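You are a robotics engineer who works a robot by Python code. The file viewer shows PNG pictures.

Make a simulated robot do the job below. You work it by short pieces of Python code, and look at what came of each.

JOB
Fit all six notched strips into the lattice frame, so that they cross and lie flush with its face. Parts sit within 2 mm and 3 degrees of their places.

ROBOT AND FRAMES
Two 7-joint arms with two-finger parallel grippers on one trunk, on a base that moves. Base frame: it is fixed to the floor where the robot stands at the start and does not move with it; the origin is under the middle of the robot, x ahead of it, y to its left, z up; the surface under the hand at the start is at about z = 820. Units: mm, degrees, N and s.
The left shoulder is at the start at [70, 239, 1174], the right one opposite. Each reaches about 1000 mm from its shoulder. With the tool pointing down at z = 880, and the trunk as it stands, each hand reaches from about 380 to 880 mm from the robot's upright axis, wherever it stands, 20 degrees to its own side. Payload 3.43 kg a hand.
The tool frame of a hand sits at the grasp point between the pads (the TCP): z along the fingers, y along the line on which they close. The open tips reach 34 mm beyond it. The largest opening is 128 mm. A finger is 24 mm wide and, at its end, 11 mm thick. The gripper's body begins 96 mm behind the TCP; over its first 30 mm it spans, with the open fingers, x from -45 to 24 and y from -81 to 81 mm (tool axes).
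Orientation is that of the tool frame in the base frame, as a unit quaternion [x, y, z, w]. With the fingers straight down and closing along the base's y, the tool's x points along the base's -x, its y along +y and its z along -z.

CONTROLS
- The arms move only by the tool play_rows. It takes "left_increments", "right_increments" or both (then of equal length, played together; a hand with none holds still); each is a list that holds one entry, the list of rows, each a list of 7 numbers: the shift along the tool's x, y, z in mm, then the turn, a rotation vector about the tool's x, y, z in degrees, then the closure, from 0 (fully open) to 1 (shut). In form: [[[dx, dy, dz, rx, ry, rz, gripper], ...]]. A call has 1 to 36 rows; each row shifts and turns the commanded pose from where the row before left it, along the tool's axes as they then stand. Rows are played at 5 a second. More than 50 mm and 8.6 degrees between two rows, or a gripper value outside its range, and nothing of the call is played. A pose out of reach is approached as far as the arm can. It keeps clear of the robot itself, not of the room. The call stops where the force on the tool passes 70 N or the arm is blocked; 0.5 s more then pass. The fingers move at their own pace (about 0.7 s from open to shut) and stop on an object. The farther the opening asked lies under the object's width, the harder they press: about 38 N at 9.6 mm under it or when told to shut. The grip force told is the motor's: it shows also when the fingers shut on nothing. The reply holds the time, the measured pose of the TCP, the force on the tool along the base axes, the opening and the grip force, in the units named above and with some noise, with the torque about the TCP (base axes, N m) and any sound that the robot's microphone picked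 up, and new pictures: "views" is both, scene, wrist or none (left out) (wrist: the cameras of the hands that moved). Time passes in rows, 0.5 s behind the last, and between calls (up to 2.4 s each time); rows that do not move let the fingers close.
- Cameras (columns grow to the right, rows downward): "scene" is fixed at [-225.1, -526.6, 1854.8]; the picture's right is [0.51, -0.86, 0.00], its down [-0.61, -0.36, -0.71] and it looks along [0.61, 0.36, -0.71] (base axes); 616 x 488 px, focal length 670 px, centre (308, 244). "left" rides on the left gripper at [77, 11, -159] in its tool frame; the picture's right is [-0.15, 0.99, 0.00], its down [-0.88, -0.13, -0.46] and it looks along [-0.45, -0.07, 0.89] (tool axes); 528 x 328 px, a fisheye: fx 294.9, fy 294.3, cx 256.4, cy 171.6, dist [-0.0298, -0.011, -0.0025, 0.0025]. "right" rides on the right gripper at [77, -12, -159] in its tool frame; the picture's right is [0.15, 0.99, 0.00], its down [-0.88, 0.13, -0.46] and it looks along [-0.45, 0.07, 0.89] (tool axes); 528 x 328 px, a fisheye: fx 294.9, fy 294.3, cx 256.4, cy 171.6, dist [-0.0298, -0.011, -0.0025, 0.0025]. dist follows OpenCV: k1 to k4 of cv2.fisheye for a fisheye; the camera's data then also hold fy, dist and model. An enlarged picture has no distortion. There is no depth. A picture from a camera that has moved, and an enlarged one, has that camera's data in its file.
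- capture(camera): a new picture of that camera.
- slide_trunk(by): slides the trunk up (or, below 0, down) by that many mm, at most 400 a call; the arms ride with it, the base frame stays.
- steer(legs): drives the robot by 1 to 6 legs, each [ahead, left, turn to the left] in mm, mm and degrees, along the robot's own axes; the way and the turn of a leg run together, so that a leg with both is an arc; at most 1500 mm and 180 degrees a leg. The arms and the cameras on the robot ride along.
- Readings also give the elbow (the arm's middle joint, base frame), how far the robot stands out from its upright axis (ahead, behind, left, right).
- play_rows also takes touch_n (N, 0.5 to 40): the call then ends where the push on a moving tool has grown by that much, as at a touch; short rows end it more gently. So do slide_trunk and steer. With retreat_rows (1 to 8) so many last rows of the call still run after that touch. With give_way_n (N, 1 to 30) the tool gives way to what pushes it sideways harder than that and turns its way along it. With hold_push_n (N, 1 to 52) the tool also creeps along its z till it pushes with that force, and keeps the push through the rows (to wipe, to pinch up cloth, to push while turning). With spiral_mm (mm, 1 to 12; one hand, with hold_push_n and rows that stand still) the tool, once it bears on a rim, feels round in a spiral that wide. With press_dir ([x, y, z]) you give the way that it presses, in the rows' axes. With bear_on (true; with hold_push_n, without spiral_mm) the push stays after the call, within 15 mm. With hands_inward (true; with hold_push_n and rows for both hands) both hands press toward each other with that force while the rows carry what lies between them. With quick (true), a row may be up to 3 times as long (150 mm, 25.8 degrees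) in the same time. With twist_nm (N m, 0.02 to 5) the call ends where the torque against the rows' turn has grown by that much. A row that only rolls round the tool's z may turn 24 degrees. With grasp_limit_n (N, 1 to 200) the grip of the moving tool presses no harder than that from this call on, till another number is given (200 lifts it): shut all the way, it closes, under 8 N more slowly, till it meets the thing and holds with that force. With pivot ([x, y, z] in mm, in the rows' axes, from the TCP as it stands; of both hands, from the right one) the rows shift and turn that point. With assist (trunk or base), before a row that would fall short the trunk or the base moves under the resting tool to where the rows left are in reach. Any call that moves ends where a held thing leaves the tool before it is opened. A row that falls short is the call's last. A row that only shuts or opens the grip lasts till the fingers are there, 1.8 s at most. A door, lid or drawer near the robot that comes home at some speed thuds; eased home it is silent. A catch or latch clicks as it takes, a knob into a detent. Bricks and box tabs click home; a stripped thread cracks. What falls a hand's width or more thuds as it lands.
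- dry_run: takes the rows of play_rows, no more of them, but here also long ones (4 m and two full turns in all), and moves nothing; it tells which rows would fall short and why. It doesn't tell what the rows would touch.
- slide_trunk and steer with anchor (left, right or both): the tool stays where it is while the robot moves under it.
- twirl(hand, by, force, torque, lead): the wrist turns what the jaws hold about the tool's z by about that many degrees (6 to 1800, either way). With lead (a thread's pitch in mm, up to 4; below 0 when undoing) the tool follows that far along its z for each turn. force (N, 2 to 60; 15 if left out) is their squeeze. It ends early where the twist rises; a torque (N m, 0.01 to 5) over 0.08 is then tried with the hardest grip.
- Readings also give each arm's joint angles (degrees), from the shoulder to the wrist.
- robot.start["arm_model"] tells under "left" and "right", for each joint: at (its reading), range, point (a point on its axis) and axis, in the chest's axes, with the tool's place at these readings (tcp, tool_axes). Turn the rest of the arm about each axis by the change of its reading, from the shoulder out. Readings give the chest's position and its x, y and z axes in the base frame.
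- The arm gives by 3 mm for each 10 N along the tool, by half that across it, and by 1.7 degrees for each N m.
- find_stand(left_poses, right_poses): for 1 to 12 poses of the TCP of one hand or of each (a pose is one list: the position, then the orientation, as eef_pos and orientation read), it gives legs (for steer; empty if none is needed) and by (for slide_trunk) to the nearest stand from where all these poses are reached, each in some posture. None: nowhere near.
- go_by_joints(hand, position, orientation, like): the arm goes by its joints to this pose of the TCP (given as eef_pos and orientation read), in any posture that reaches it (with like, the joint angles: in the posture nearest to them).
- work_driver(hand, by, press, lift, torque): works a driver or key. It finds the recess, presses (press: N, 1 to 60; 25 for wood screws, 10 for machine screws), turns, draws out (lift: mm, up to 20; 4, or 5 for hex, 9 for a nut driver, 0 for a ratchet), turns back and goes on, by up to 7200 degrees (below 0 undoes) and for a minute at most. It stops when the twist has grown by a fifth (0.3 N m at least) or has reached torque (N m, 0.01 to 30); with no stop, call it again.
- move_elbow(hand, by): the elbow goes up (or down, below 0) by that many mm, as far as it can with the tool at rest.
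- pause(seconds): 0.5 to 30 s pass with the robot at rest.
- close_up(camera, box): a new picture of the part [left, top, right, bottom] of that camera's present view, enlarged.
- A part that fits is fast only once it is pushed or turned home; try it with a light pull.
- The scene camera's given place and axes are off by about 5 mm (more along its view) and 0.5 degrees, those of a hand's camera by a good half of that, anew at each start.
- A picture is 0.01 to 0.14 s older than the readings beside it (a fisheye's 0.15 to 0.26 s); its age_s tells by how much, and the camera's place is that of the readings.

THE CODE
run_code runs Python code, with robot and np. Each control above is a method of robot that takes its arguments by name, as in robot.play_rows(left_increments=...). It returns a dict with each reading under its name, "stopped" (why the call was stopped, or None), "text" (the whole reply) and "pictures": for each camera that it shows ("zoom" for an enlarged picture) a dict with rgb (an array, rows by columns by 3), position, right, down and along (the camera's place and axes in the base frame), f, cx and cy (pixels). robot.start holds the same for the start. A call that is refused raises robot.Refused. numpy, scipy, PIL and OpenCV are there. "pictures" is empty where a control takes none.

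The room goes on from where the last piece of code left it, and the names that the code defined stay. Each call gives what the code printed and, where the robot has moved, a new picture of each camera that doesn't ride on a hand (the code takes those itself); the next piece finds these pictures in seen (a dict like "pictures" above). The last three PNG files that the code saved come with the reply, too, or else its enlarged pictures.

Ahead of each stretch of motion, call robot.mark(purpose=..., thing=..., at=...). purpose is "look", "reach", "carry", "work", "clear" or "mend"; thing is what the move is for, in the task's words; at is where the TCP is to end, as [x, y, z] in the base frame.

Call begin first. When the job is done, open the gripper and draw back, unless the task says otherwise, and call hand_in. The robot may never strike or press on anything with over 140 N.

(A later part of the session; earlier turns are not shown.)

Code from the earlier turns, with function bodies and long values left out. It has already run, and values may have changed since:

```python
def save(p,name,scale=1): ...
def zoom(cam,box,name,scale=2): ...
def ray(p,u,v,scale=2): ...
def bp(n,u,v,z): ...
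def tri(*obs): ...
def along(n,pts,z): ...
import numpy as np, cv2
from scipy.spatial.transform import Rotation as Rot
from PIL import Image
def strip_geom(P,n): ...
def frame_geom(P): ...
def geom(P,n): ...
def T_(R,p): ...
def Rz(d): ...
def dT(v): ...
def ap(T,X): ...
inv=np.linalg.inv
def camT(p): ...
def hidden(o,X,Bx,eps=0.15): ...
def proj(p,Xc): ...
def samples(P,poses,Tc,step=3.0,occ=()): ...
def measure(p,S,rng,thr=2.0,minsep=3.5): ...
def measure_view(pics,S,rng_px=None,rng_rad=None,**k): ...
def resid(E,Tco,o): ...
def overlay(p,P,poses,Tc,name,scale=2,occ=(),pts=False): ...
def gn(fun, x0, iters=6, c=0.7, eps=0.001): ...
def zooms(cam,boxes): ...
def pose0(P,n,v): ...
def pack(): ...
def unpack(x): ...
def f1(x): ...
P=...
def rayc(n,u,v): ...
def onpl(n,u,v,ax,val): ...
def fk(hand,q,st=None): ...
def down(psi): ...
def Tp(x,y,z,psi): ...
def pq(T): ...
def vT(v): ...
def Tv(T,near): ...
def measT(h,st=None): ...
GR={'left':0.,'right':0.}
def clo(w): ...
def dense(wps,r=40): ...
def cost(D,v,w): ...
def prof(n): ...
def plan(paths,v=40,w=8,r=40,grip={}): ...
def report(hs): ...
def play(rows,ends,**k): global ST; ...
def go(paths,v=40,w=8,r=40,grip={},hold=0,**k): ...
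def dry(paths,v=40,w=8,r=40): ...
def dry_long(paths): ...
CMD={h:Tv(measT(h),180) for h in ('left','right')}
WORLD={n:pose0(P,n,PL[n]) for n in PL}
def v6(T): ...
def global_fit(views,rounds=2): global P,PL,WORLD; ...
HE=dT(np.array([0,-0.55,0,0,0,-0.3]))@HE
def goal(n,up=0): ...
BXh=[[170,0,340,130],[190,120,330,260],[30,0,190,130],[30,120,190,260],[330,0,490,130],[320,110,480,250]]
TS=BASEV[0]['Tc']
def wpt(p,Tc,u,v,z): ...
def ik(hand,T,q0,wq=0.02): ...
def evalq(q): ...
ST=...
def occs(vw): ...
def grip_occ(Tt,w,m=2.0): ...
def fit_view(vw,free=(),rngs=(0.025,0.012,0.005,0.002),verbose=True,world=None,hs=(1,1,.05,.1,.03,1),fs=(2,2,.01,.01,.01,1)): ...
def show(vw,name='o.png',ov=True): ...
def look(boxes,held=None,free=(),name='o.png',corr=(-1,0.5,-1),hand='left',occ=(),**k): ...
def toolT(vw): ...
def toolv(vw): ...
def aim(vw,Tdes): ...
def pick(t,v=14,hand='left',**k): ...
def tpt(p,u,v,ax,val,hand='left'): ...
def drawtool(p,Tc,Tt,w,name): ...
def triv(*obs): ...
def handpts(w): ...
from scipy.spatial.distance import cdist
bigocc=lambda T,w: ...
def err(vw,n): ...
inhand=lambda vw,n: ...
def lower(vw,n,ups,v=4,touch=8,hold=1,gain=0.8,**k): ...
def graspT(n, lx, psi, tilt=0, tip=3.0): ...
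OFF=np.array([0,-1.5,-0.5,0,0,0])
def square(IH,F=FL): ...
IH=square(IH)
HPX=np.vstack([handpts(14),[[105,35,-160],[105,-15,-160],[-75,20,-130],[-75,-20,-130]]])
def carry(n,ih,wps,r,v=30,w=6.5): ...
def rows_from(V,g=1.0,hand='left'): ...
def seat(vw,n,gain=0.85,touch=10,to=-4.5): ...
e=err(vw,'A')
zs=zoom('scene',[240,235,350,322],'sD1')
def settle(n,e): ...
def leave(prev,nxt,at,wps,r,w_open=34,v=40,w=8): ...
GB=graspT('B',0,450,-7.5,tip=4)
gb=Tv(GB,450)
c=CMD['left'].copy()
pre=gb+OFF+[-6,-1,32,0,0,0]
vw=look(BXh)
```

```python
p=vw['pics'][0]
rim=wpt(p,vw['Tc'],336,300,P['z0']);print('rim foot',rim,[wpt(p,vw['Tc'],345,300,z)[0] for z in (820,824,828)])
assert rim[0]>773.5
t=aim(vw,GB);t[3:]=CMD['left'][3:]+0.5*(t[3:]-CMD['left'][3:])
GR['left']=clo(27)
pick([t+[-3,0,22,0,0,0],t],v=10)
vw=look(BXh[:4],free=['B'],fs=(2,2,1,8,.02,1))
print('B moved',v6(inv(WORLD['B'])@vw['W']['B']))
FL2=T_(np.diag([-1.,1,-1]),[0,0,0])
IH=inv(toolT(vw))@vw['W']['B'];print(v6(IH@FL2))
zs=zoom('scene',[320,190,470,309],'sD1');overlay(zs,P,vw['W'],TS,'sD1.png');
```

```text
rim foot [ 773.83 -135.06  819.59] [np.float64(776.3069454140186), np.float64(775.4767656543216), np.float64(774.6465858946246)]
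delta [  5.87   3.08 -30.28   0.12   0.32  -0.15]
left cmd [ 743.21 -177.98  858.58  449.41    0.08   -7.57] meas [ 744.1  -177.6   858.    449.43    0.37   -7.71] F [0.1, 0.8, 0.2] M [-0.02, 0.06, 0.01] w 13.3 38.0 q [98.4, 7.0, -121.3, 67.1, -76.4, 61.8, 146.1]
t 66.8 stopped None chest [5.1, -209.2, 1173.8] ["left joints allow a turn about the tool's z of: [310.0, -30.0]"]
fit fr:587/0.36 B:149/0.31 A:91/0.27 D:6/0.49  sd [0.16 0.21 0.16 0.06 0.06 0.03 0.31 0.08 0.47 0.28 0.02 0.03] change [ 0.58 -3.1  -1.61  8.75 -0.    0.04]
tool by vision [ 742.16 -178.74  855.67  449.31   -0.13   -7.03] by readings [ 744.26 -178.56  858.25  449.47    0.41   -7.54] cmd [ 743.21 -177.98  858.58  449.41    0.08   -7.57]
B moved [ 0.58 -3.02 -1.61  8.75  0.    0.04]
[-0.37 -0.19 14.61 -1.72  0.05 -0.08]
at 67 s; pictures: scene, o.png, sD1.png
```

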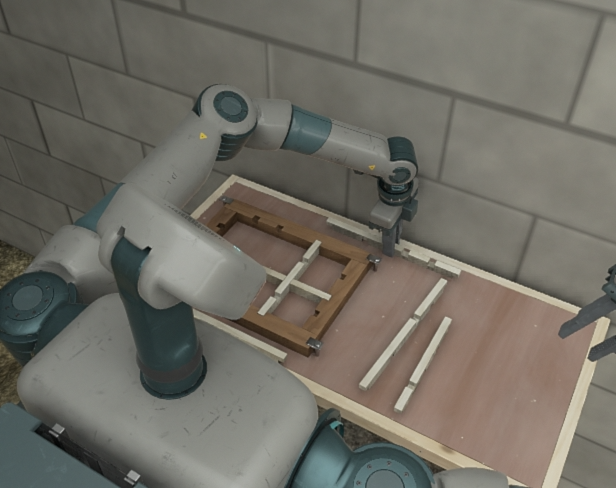

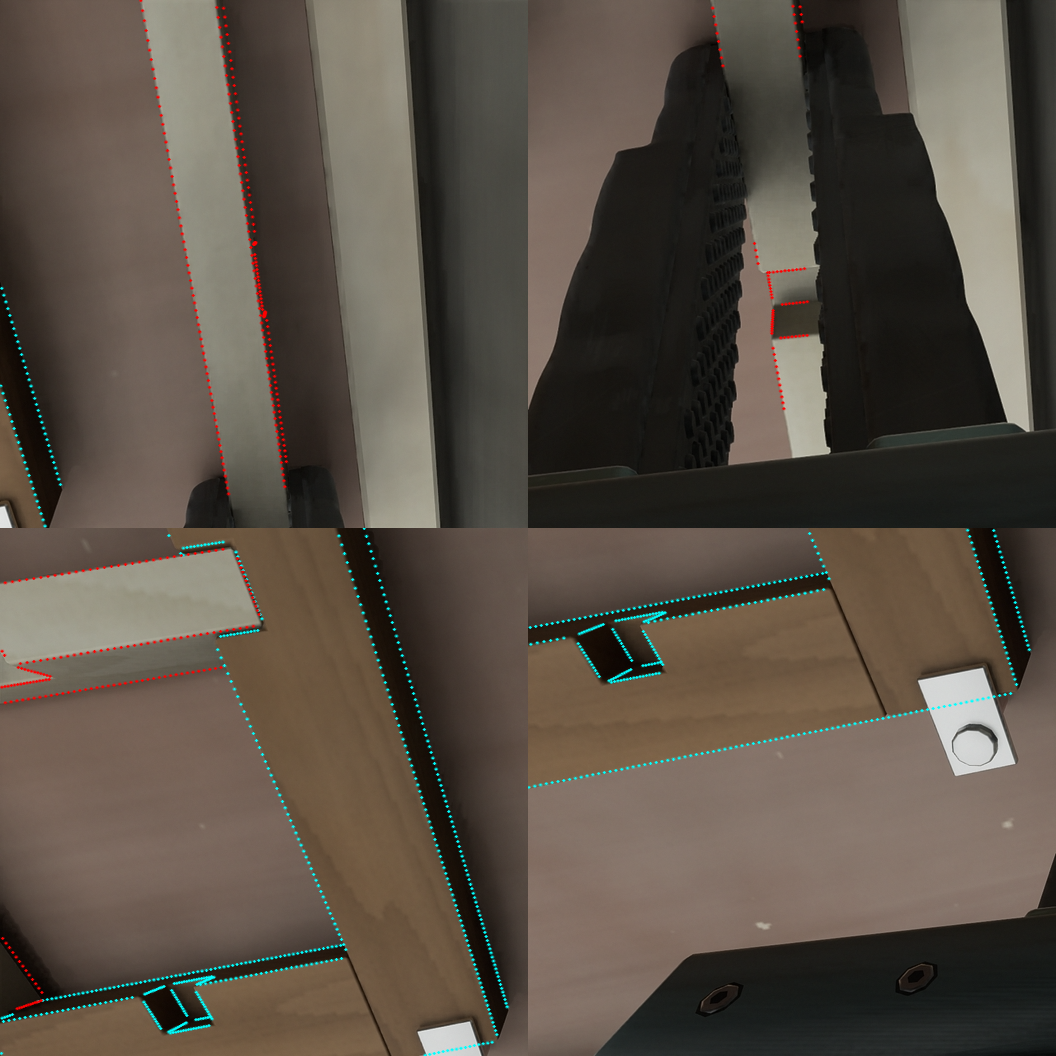

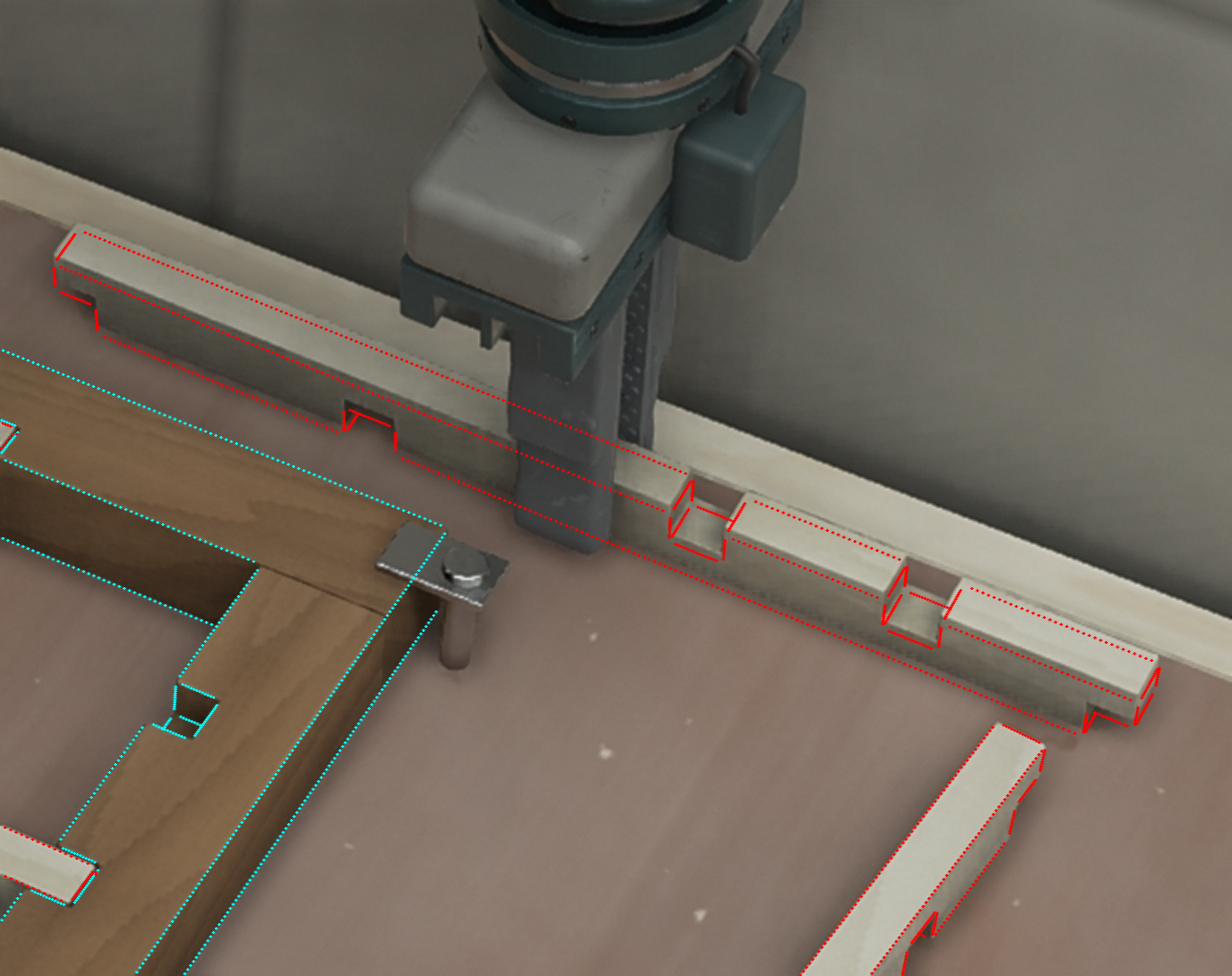

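```python
SC0=None
def joint(vw,n,ih0,spics,hs=(1,.3,1,.1,.2,.3),rngs=(6,4,3),smask=None):
    W={k:v for k,v in WORLD.items() if k!=n};x=np.zeros(18);Tc0=vw['Tc'].copy();h0=inv(HE)@ih0
    sg=np.concatenate([[3,3,3,1,1,1],hs,[.1,.1,.1,.004,.004,.004]])
    G={k:geom(P,k)[0] for k in WORLD}
    for rg in rngs:
        Tc=Tc0@dT(x[:6]);poses={**W,n:Tc@h0@dT(x[6:12])};Tt=Tc@inv(HE)
        o1=measure_view(vw['pics'],samples(P,poses,Tc,step=2.0,occ=grip_occ(Tt,vw['w'])),rng_px=rg)
        so=grip_occ(Tt,vw['w'])+[(Tt,np.array([[[-75,-35,-170],[0,35,-105]],[[-55,-67,-300],[55,67,-110]],[[50,-25,-200],[110,45,-140]]],float))]
        o2=measure_view(spics,samples(P,poses,TS@dT(x[12:]),step=2.0,occ=so),rng_px=rg)
        def f(y):
            Tc=Tc0@dT(y[:6]);ps={**W,n:Tc@h0@dT(y[6:12])};a=inv(Tc);b=inv(TS@dT(y[12:]))
            return np.concatenate([resid(G[k],a@ps[k],o) for k,o in o1.items()]+[resid(G[k],b@ps[k],o) for k,o in o2.items()]),y/sg
        x,sd,r=gn(f,x)
    vw['Tc']=Tc0@dT(x[:6]);vw['held']={n:h0@dT(x[6:12])};vw['W']=W
    print('joint: cam change',x[:6],'in-hand change',x[6:12],'sd',sd[6:12],'scene',x[12:],'res',np.median(np.abs(r)));print('tool',toolv(vw))
    return HE@vw['held'][n]
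sp=zooms('scene',[[315,200,425,287],[380,220,490,307]])
IH=joint(vw,'B',square(IH,FL2),sp);print(v6(IH@FL2),'B moved',v6(inv(WORLD['B'])@vw['Tc']@vw['held']['B']))
overlay(zs,P,{**WORLD,'B':vw['Tc']@vw['held']['B']},TS,'sD1.png');
```

```text
joint: cam change [-1.42  0.54 -1.25 -0.05  0.52  0.3 ] in-hand change [-0.7   0.18  1.24  0.26  0.19 -0.02] sd [0.06 0.03 0.1  0.08 0.07 0.02] scene [-0.03  0.01 -0.02 -0.   -0.   -0.  ] res 0.28851132446245353
tool [ 742.16 -178.81  857.1   449.27   -0.27   -7.61]
[ 0.32 -0.02 13.37 -0.46  0.24 -0.06] B moved [-0.02 -2.87  1.1   8.08  0.06 -0.  ]
at 67 s; pictures: sD1.png
```

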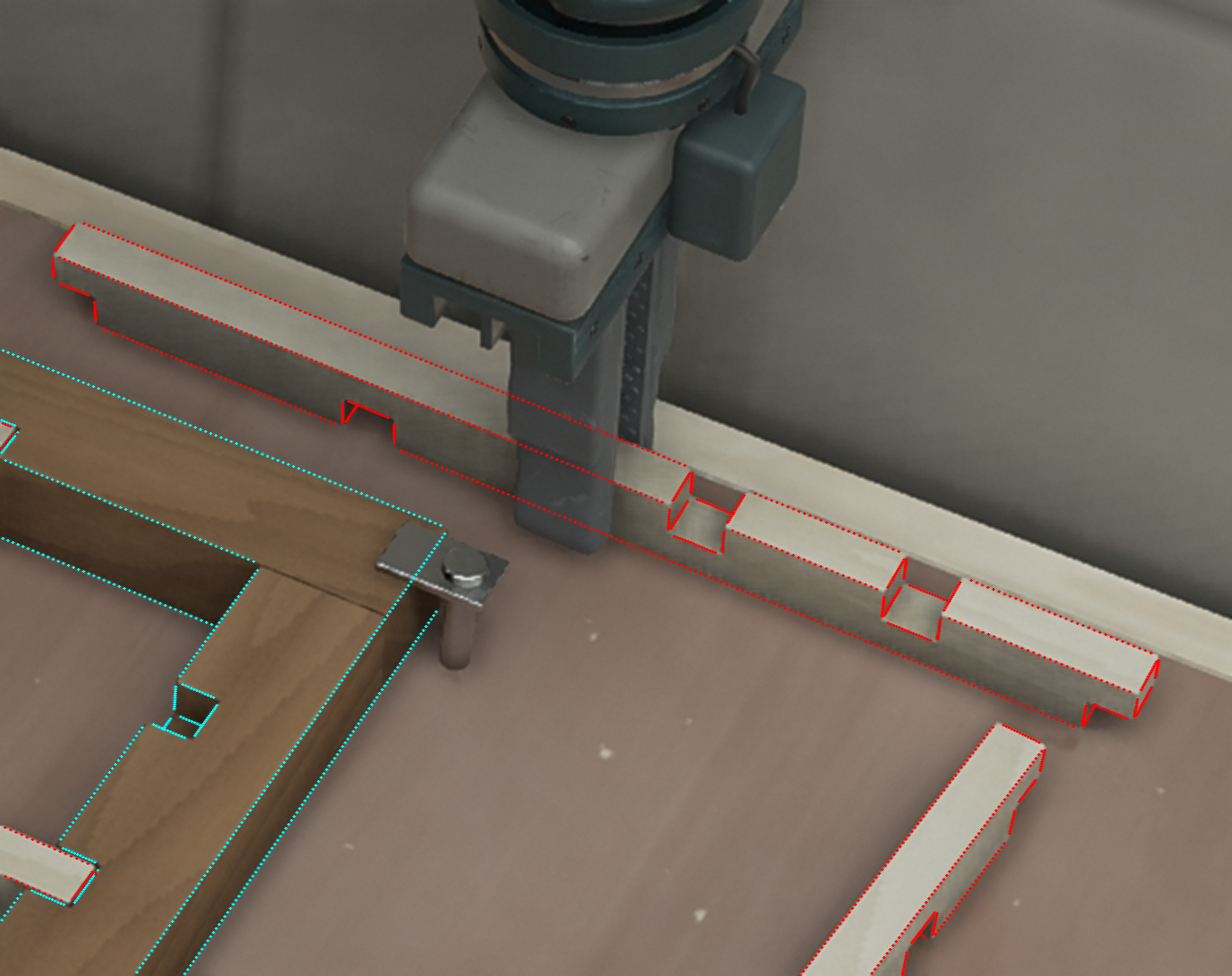

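```python
IH=square(IH,FL2)
c=CMD['left'].copy();hv=Tv(goal('B',28)@inv(IH),270)+[-0.4,-1.5,-0.5,0,0,0]
robot.mark(purpose='carry',thing='long strip, end for end, into the far long slot of the frame',at=[605,17,861])
carry('B',IH,[c+[-6,0,60,0,0,0],[660,-135,918,422,0,-3],[603,-70,916,360,0,0],[hv[0],hv[1],914,*hv[3:]],hv],r=[(22,35),40,40,(25,20)],w=7)
vw=look(BXh,held={'B':IH},hs=(1,1,.1,.05,.03,1));e=err(vw,'B')
SBX=[[275,225,385,312],[205,195,315,282]]
IH=joint(vw,'B',IH,zooms('scene',SBX),hs=(.3,.3,.3,.05,.1,.3));e=err(vw,'B')
zs=zoom('scene',[205,195,375,330],'sD1');overlay(zs,P,{**WORLD,'B':vw['Tc']@vw['held']['B']},TS,'sD1.png');
```

```text
rows 30 hand x 795.2277000490766 strip x 771.6905867903456 lowest in transit 866.9928091232222
left cmd [604.41  15.84 889.42 270.18   0.24  -0.2 ] meas [604.6   17.8  888.8  270.16   0.24  -0.4 ] F [1.2, 0.7, 0.0] M [0.02, 0.03, -0.02] w 13.2 37.9 q [101.7, 39.6, -114.5, 103.4, -85.5, 71.4, -28.5]
t 73.2 stopped None chest [3.9, -208.7, 1173.6] ["left joints allow a turn about the tool's z of: [140.0, -200.0]"]
fit fr:1053/0.25 A:194/0.21 D:522/0.36 B:110/0.15 C:332/0.31  sd [0.05 0.06 0.04 0.02 0.01 0.01 0.1  0.03 0.1  0.05 0.03 0.03] change [-0.37  0.23  0.    0.01 -0.    0.03]
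tool by vision [604.49  17.67 889.   270.3    0.1   -0.18] by readings [604.65  17.28 888.7  270.25   0.15  -0.46] cmd [604.41  15.84 889.42 270.18   0.24  -0.2 ]
B err along/across/up [-0.07  0.56 27.08] rot [0.03 0.14 0.15] across at ends [0.15 0.97]
joint: cam change [ 0.   -0.16 -0.02 -0.04 -0.    0.02] in-hand change [-0.08 -0.04 -1.9  -0.02 -0.82 -0.13] sd [0.05 0.04 0.07 0.05 0.04 0.03] scene [ 0.07  0.12  0.01 -0.    0.   -0.  ] res 0.30310619192669075
tool [604.49  17.62 889.   270.29   0.13  -0.18]
B err along/across/up [ 0.17  0.3  25.17] rot [-0.   -0.72 -0.02] across at ends [0.34 0.25]
at 73 s; pictures: scene, o.png, sD1.png
```

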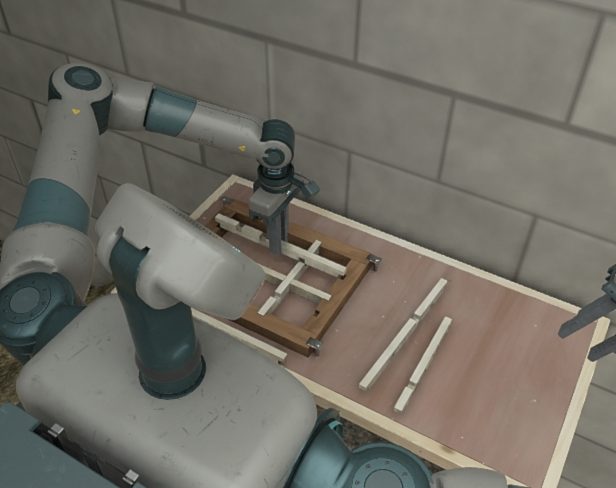

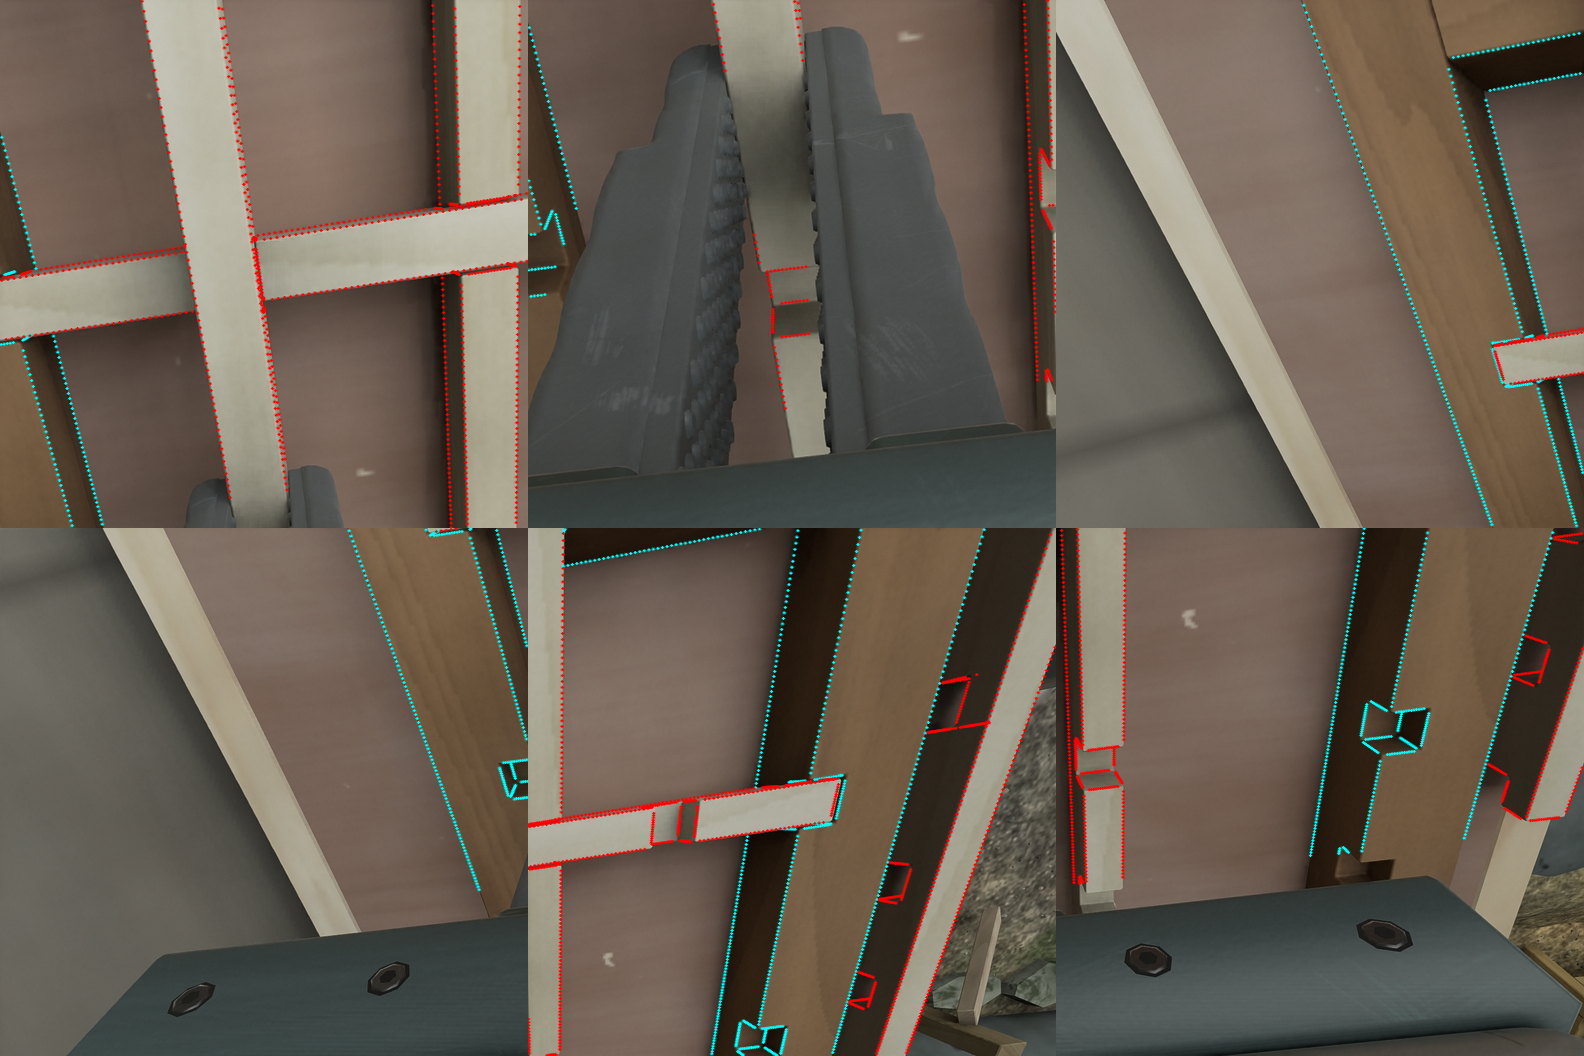

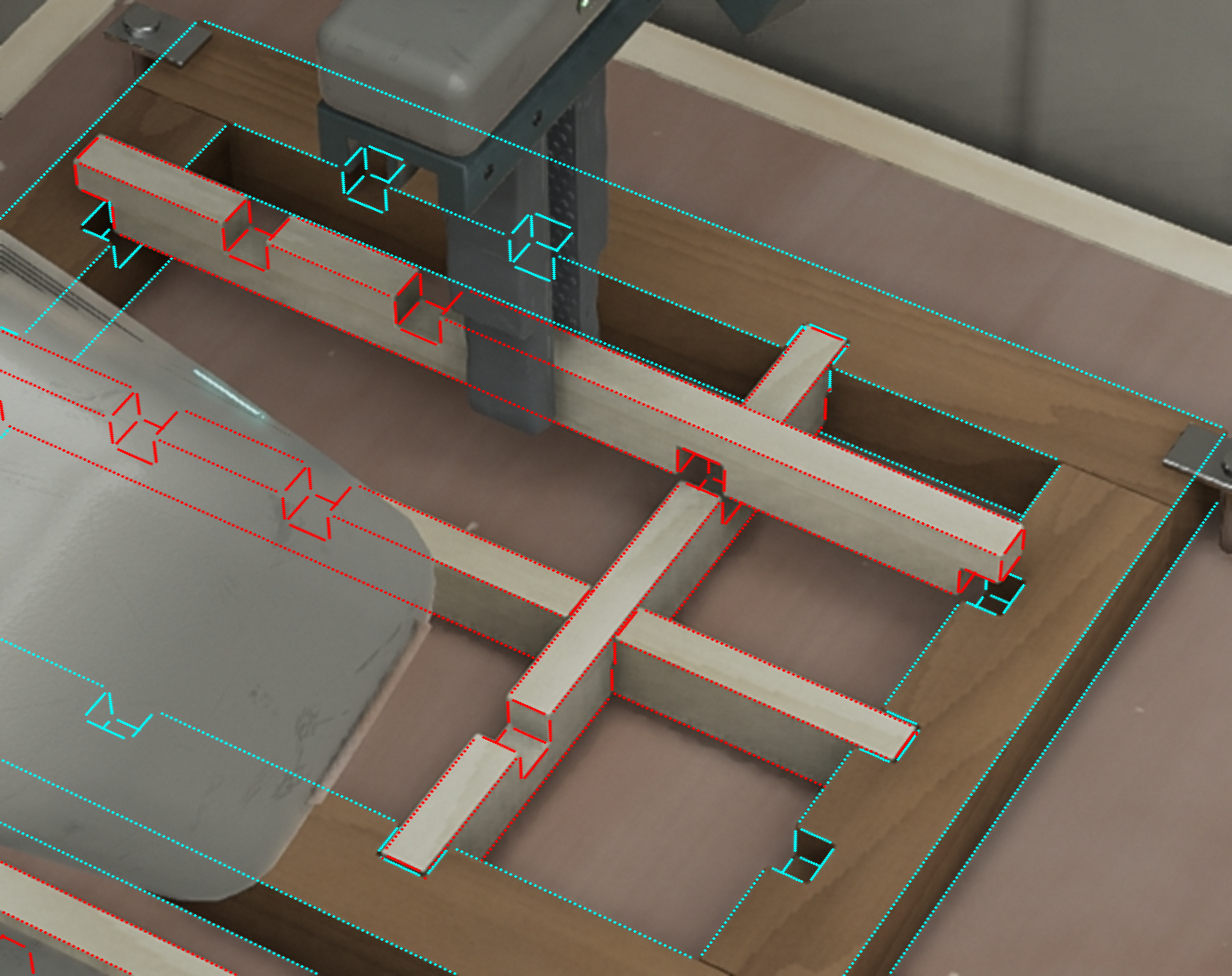

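```python
IHj=IH.copy()
IH0=dT(np.array([0.32,-0.02,13.37,-0.2,0.24,-0.06]))@FL2
vw['held']={'B':inv(HE)@IH0};fit_view(vw,hs=(1,1,.1,.05,.03,1),rngs=(0.005,0.002));err(vw,'B')
zz=zooms('scene',[[290,235,360,291],[205,200,275,256]])
a=[overlay(p,P,{**WORLD,'B':vw['Tc']@vw['held']['B']},TS,None,scale=1) for p in zz]
b=[overlay(p,P,{**WORLD,'B':toolT(vw)@IHj},TS,None,scale=1) for p in zz]
Image.fromarray(np.vstack([np.hstack([p['rgb'] for p in zz]),np.hstack(a),np.hstack(b)])).save('cmp.png')
```

```text
fit fr:1053/0.25 A:194/0.21 D:522/0.36 B:110/0.15 C:332/0.31  sd [0.05 0.06 0.04 0.02 0.01 0.01 0.1  0.03 0.1  0.05 0.03 0.03] change [-0.38  0.23  0.    0.01 -0.    0.03]
B err along/across/up [-0.07  0.56 27.09] rot [0.03 0.14 0.15] across at ends [0.15 0.97]
at 73 s; pictures: cmp.png
```

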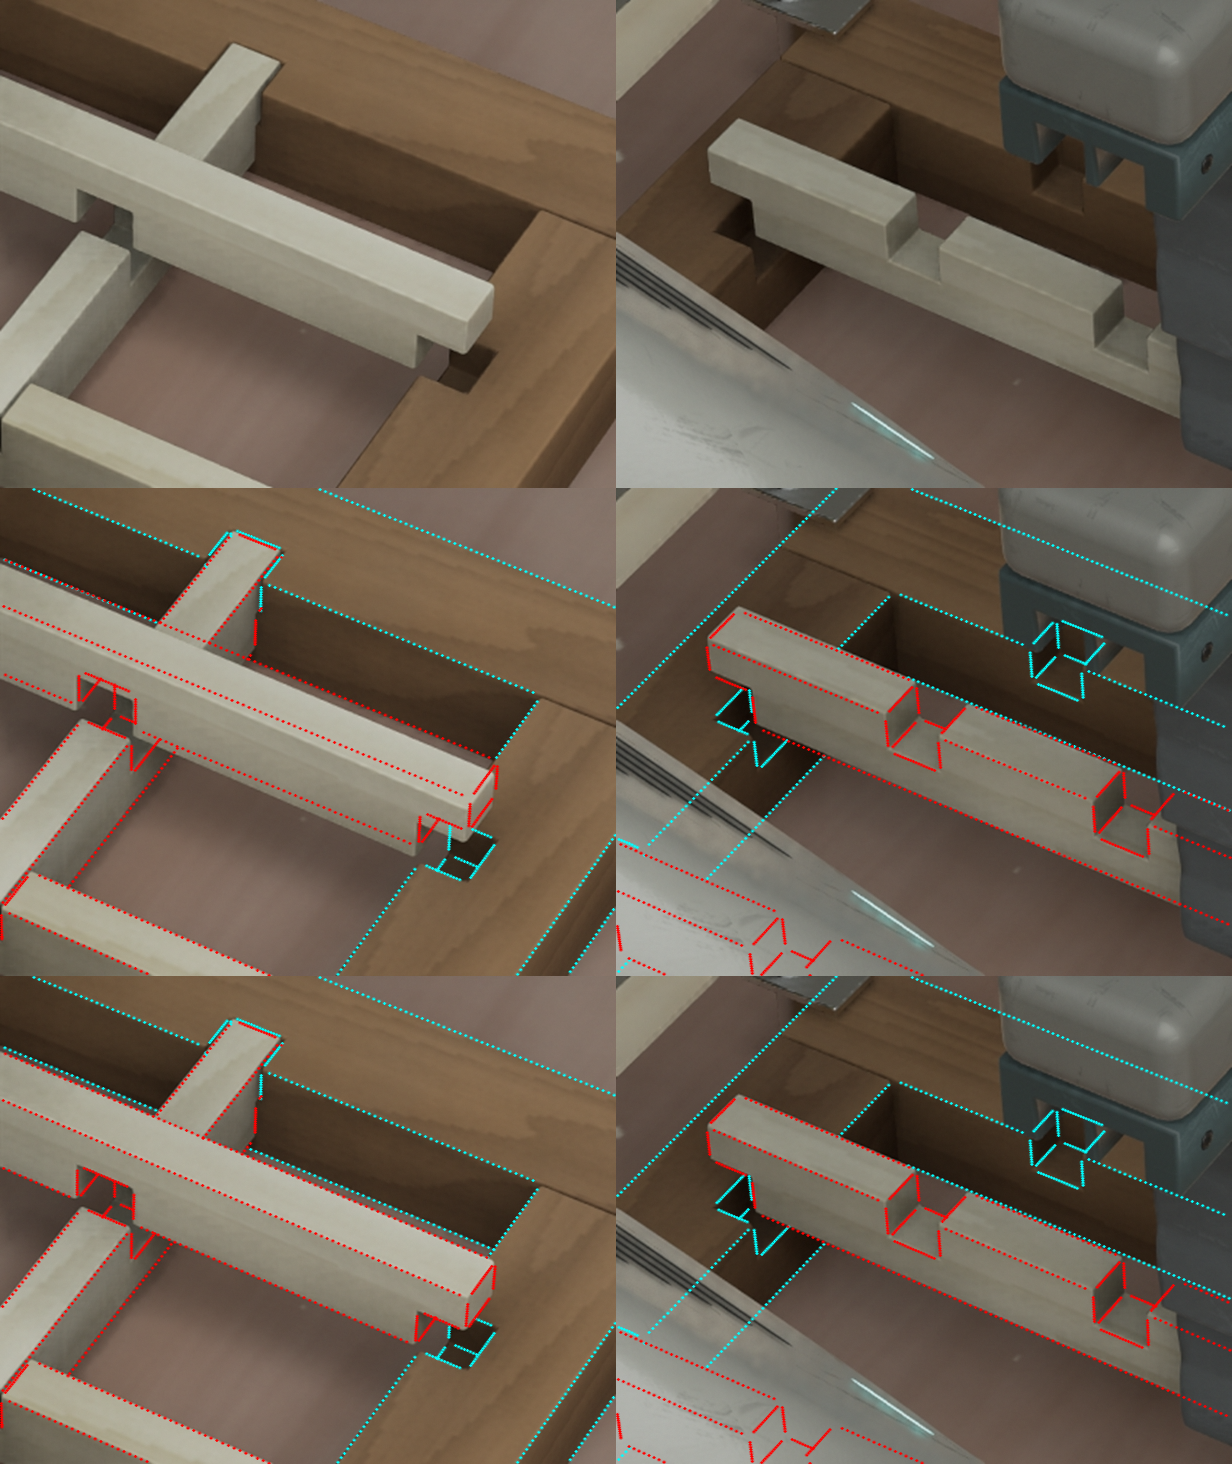

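```python
IH=joint(vw,'B',IHj,zz,hs=(.5,.3,1,.05,.3,.3));e=err(vw,'B');print(v6(IH@FL2))
lower(vw,'B',[24.5,15],gain=0.8,v=3)
def look2(n,sbx,hs=(.3,.3,.3,.05,.1,.3),save_=False):
    global IH
    vw=look(BXh,held={n:IH},hs=(1,1,.1,.05,.03,1),name='o.png' if save_ else 'o.bmp',verbose=False);sp=zooms('scene',sbx)
    IH=joint(vw,n,IH,sp,hs=hs);e=err(vw,n)
    b=[overlay(p,P,{**WORLD,n:toolT(vw)@IH},TS,None,scale=1) for p in sp]
    Image.fromarray(np.vstack([np.hstack([p['rgb'] for p in sp]),np.hstack(b)])).save('cmp.png')
    return vw,e
SBX=[[275,228,377,309],[200,195,302,276]]
vw,e=look2('B',SBX)
```

```text
joint: cam change [ 0.01 -0.06 -0.02 -0.01 -0.    0.01] in-hand change [ 0.08 -0.1  -0.1  -0.05 -0.14  0.07] sd [0.05 0.03 0.06 0.05 0.03 0.02] scene [ 0.07  0.08 -0.11 -0.    0.    0.  ] res 0.289956584563722
tool [604.49  17.65 889.01 270.29   0.11  -0.18]
B err along/across/up [ 0.27  0.19 25.08] rot [-0.05 -0.83  0.06] across at ends [0.04 0.34]
[ 0.34 -0.14 15.38 -0.13 -0.72 -0.  ]
delta [ 0.21 -0.04 -0.59 -0.05 -0.83  0.05]
delta [  0.21  -0.04 -10.09  -0.05  -0.83   0.05]
left cmd [604.58  15.81 879.33 270.13  -0.42  -0.16] meas [604.3   15.1  877.4  270.16  -0.41  -0.08] F [-0.2, 0.1, -0.2] M [0.02, -0.04, -0.04] w 13.2 38.2 q [100.5, 39.5, -114.5, 102.8, -85.9, 70.4, -28.9]
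t 74.7 stopped None chest [3.9, -208.6, 1173.6] ["left joints allow a turn about the tool's z of: [140.0, -200.0]"]
tool by vision [604.83  16.55 877.32 269.93  -0.38  -0.26] by readings [605.87  16.25 878.38 270.08  -0.53  -0.39] cmd [604.58  15.81 879.33 270.13  -0.42  -0.16]
joint: cam change [-0.02  0.02 -0.    0.01  0.    0.  ] in-hand change [-0.43  0.27  1.52 -0.01  0.24  0.17] sd [0.05 0.03 0.06 0.05 0.03 0.02] scene [-0.05  0.09  0.04 -0.   -0.   -0.  ] res 0.26954834821064183
tool [604.84  16.54 877.32 269.93  -0.39  -0.25]
B err along/across/up [-1.41  0.11 14.91] rot [-0.14 -0.09 -0.14] across at ends [ 0.49 -0.27]
at 75 s; pictures: scene, cmp.png
```

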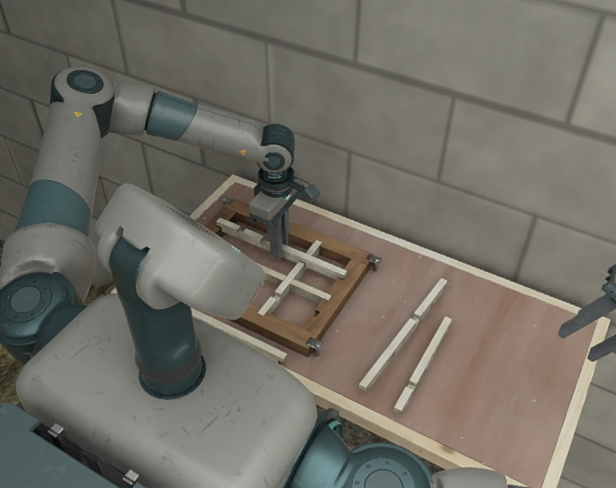

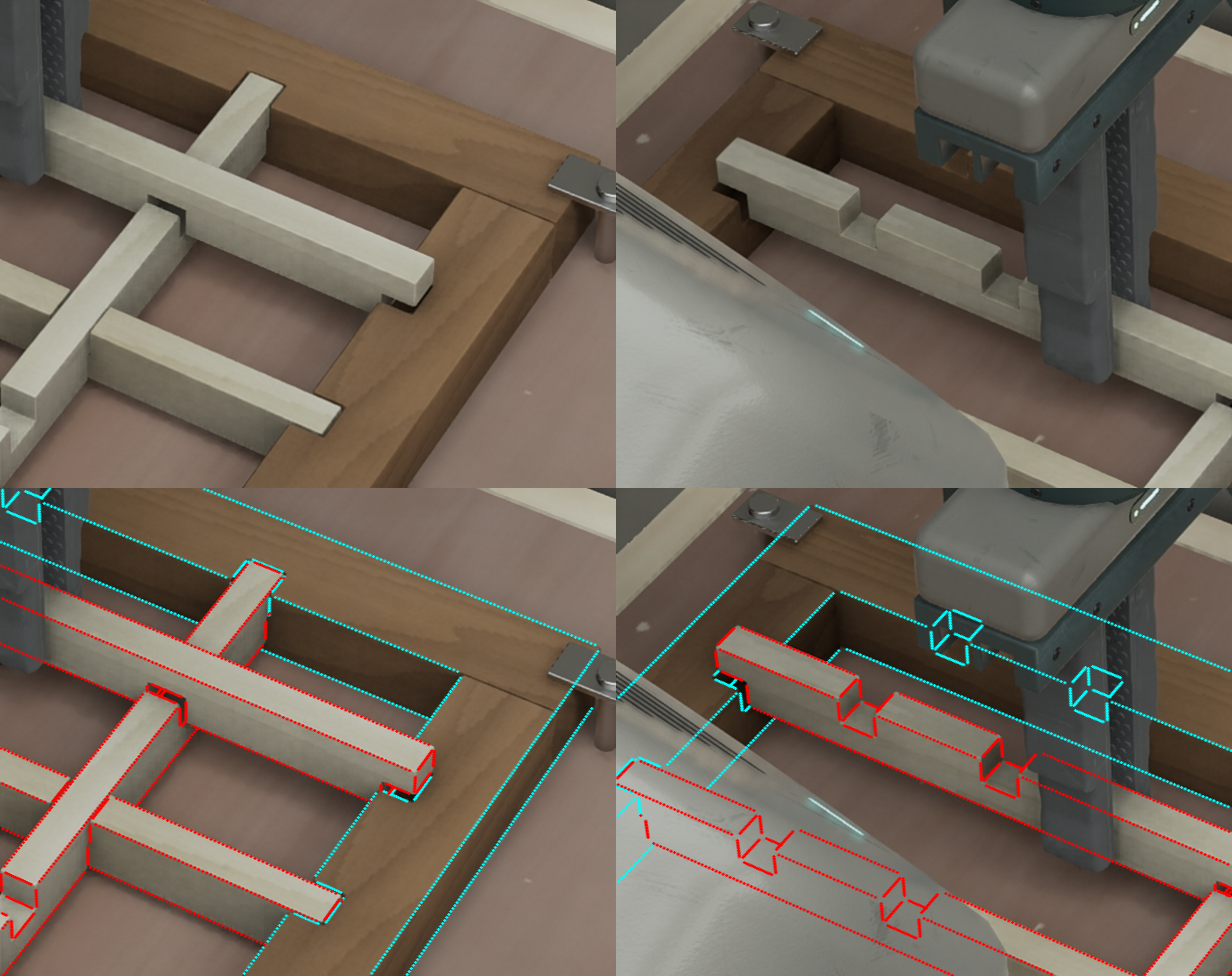

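```python
print([p['age_s'] for p in vw['pics']])
ST=robot.pause(seconds=0.5);report(['left'])
vw,e=look2('B',SBX);print(v6(IH@FL2))
```

```text
[0.194, 0.194, 0.194, 0.194, 0.194, 0.194]
left cmd [604.58  15.81 879.33 270.13  -0.42  -0.16] meas [604.2   15.1  877.4  270.16  -0.41  -0.08] F [1.3, -0.3, -0.7] M [-0.01, 0.01, 0.02] w 13.2 38.1 q [100.5, 39.5, -114.5, 102.8, -85.9, 70.4, -28.9]
t 75.2 stopped None chest [3.9, -208.6, 1173.6] []
tool by vision [604.81  16.57 877.14 269.95  -0.37  -0.27] by readings [605.73  16.27 878.38 270.09  -0.52  -0.38] cmd [604.58  15.81 879.33 270.13  -0.42  -0.16]
joint: cam change [-0.01 -0.01 -0.   -0.    0.    0.  ] in-hand change [-0.04  0.05  0.19 -0.    0.01 -0.  ] sd [0.05 0.03 0.06 0.05 0.03 0.02] scene [-0.04  0.09  0.05 -0.   -0.   -0.  ] res 0.2643929023649952
tool [604.81  16.56 877.14 269.94  -0.37  -0.27]
B err along/across/up [-1.42  0.18 14.92] rot [-0.15 -0.1  -0.12] across at ends [ 0.52 -0.16]
[ 0.82  0.17 13.67 -0.12 -0.47 -0.17]
at 75 s; pictures: scene, cmp.png
```

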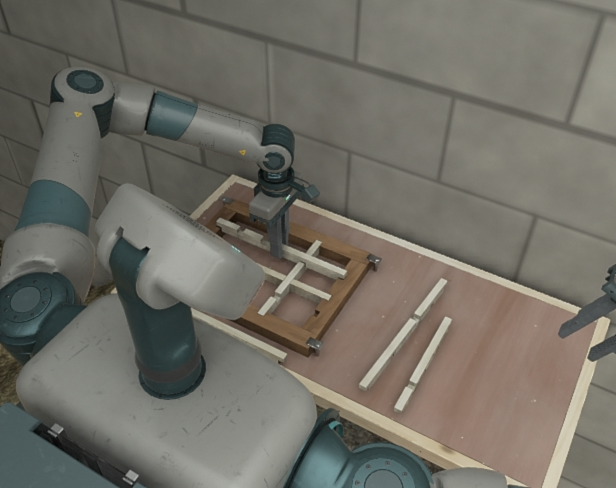

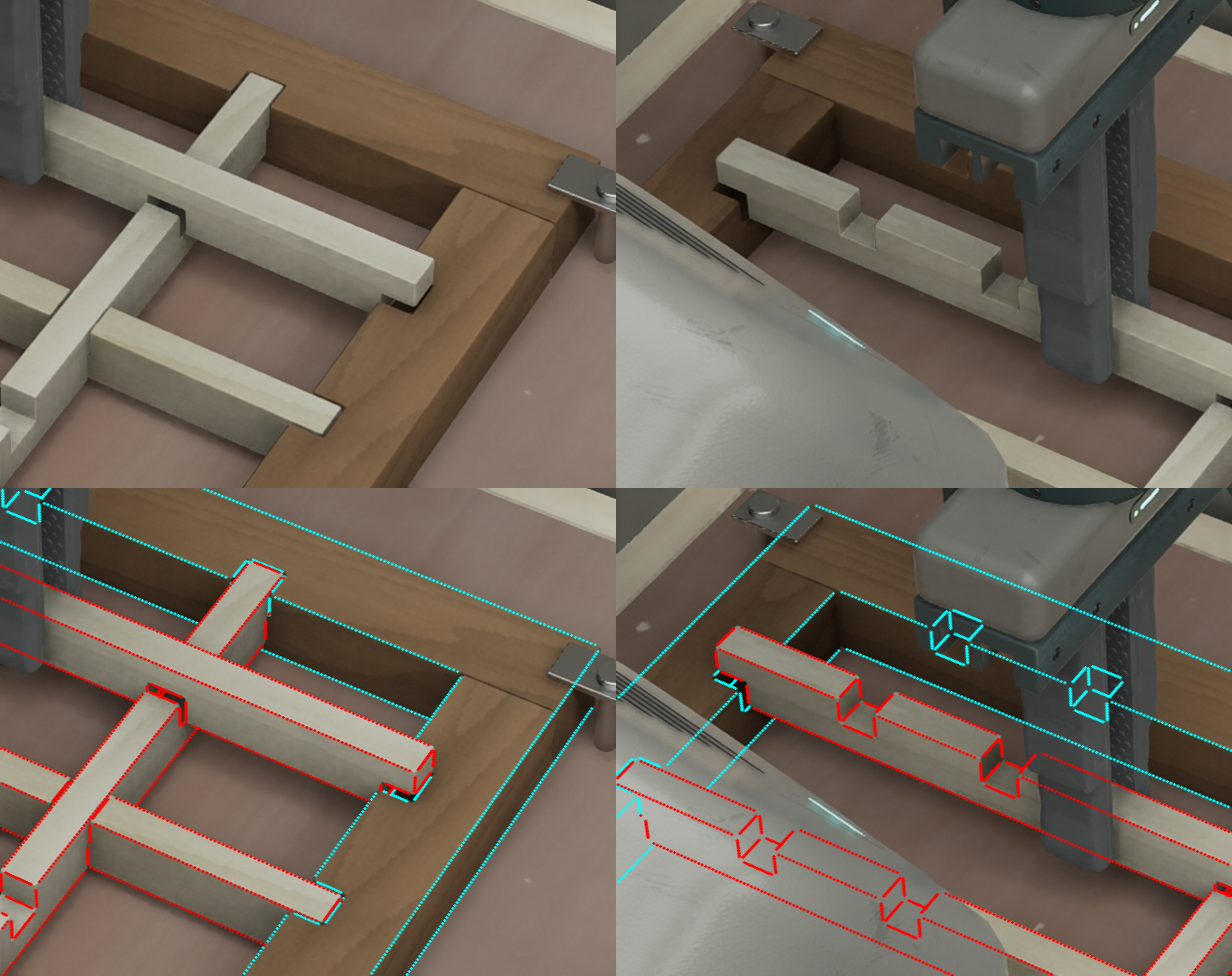

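```python
robot.mark(purpose='work',thing='long strip: press it home',at=[605,17,861])
seat(vw,'B',gain=0.75)
vw,e=look2('B',SBX)
```

```text
delta [  0.21   1.45 -19.42   0.13  -0.1    0.15]
left cmd [604.1   17.6  863.8  270.16  -0.41  -0.08] meas [604.1   17.6  863.8  270.16  -0.41  -0.08] F [-1.3, 0.8, 2.3] M [0.13, 0.0, 0.05] w 13.2 38.0 q [99.0, 39.4, -114.7, 102.3, -87.1, 69.5, -28.7]
t 77.9 stopped stopped in row 11 (left hand): the force on the tool changed by as much as was asked; the commanded pose now lies on the row's line, as far along as the tool got chest [3.6, -207.6, 1172.8] ["left joints allow a turn about the tool's z of: [140.0, -200.0]", "stopped in row 11 (left hand): the force on the tool changed by as much as was asked; the commanded pose now lies on the row's line, as far along as the tool got"]
tool by vision [604.79  17.98 861.97 270.1   -0.3   -0.17] by readings [606.09  16.12 863.09 270.36  -0.45  -0.46] cmd [604.1   17.6  863.8  270.16  -0.41  -0.08]
joint: cam change [ 0.    0.02  0.    0.01 -0.   -0.  ] in-hand change [-0.11  0.08  0.21 -0.02  0.06  0.06] sd [0.06 0.03 0.07 0.05 0.04 0.03] scene [-0.01  0.1   0.06 -0.   -0.   -0.  ] res 0.27706179644152296
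tool [604.79  17.98 861.97 270.1   -0.31  -0.17]
B err along/across/up [-0.09  0.29 -0.04] rot [-0.06 -0.1   0.1 ] across at ends [0.03 0.55]
at 78 s; pictures: scene, cmp.png
```

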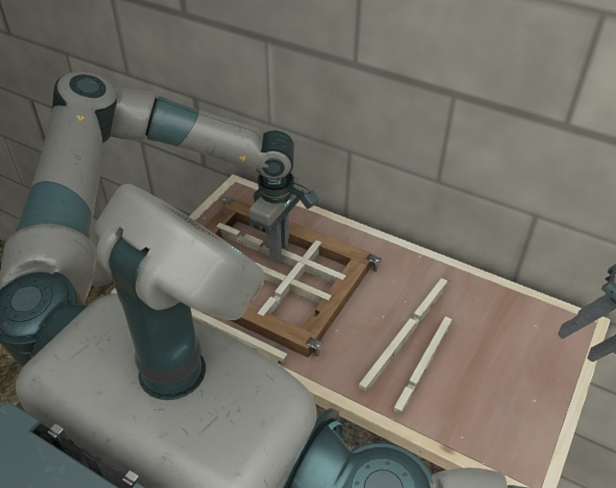

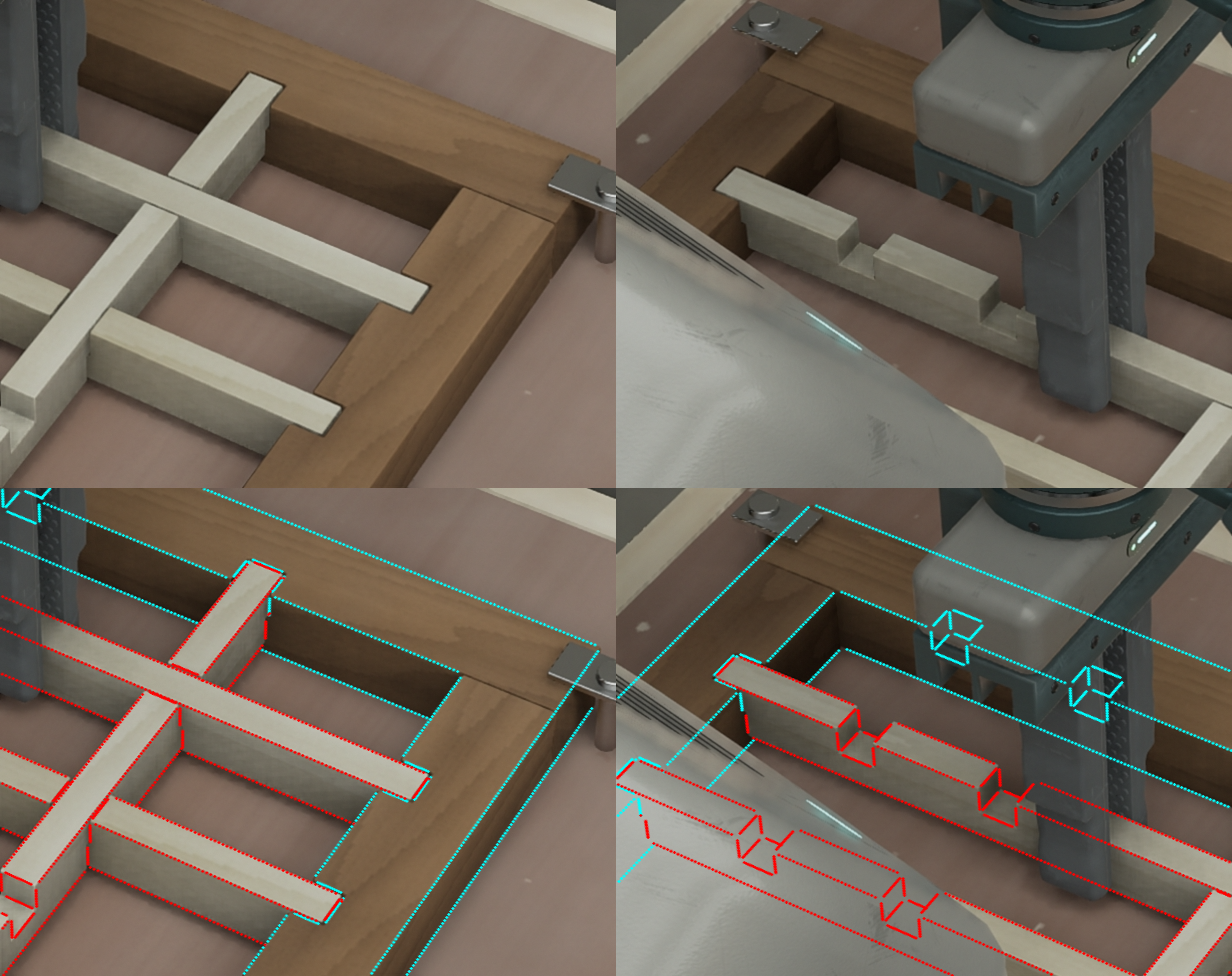

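```python
settle('B',e)
GF=graspT('F',17,180,0,tip=3.5);gf=Tv(GF,180);print(gf)
c=CMD['left'].copy();pre=gf+[0,-1,31,0,0,0]
leave('long strip','short strip at the right',gf,[c+[0,0,58,0,0,0],pre+[0,0,30,0,0,0],pre],r=[(24,50),(60,24)])
vw=look(BXh)
```

```text
[ 520.46 -357.88  857.09  179.72    0.      0.  ]
rows 17 hand x 669.0307031117932
to right hand 118.59956389587569
left cmd [ 520.46 -358.88  888.09  179.72    0.      0.  ] meas [ 522.4  -358.1   884.8   180.     -0.11    0.11] F [-0.1, 0.2, 0.9] M [0.01, 0.02, 0.03] w 34.2 0.1 q [95.5, -3.8, -104.6, 89.0, -84.3, 75.0, -88.5]
t 82.4 stopped None chest [4.8, -209.6, 1173.7] ["left joints allow a turn about the tool's z of: [80.0, -280.0]"]
fit E:449/0.21 F:112/0.30 fr:327/0.35 A:3/1.33 D:49/0.09  sd [0.09 0.16 0.1  0.04 0.02 0.02] change []
tool by vision [ 523.14 -357.24  884.68  179.81   -0.21   -0.03] by readings [ 523.94 -357.73  884.65  180.06   -0.18    0.06] cmd [ 520.46 -358.88  888.09  179.72    0.      0.  ]
at 82 s; pictures: scene, o.png
```

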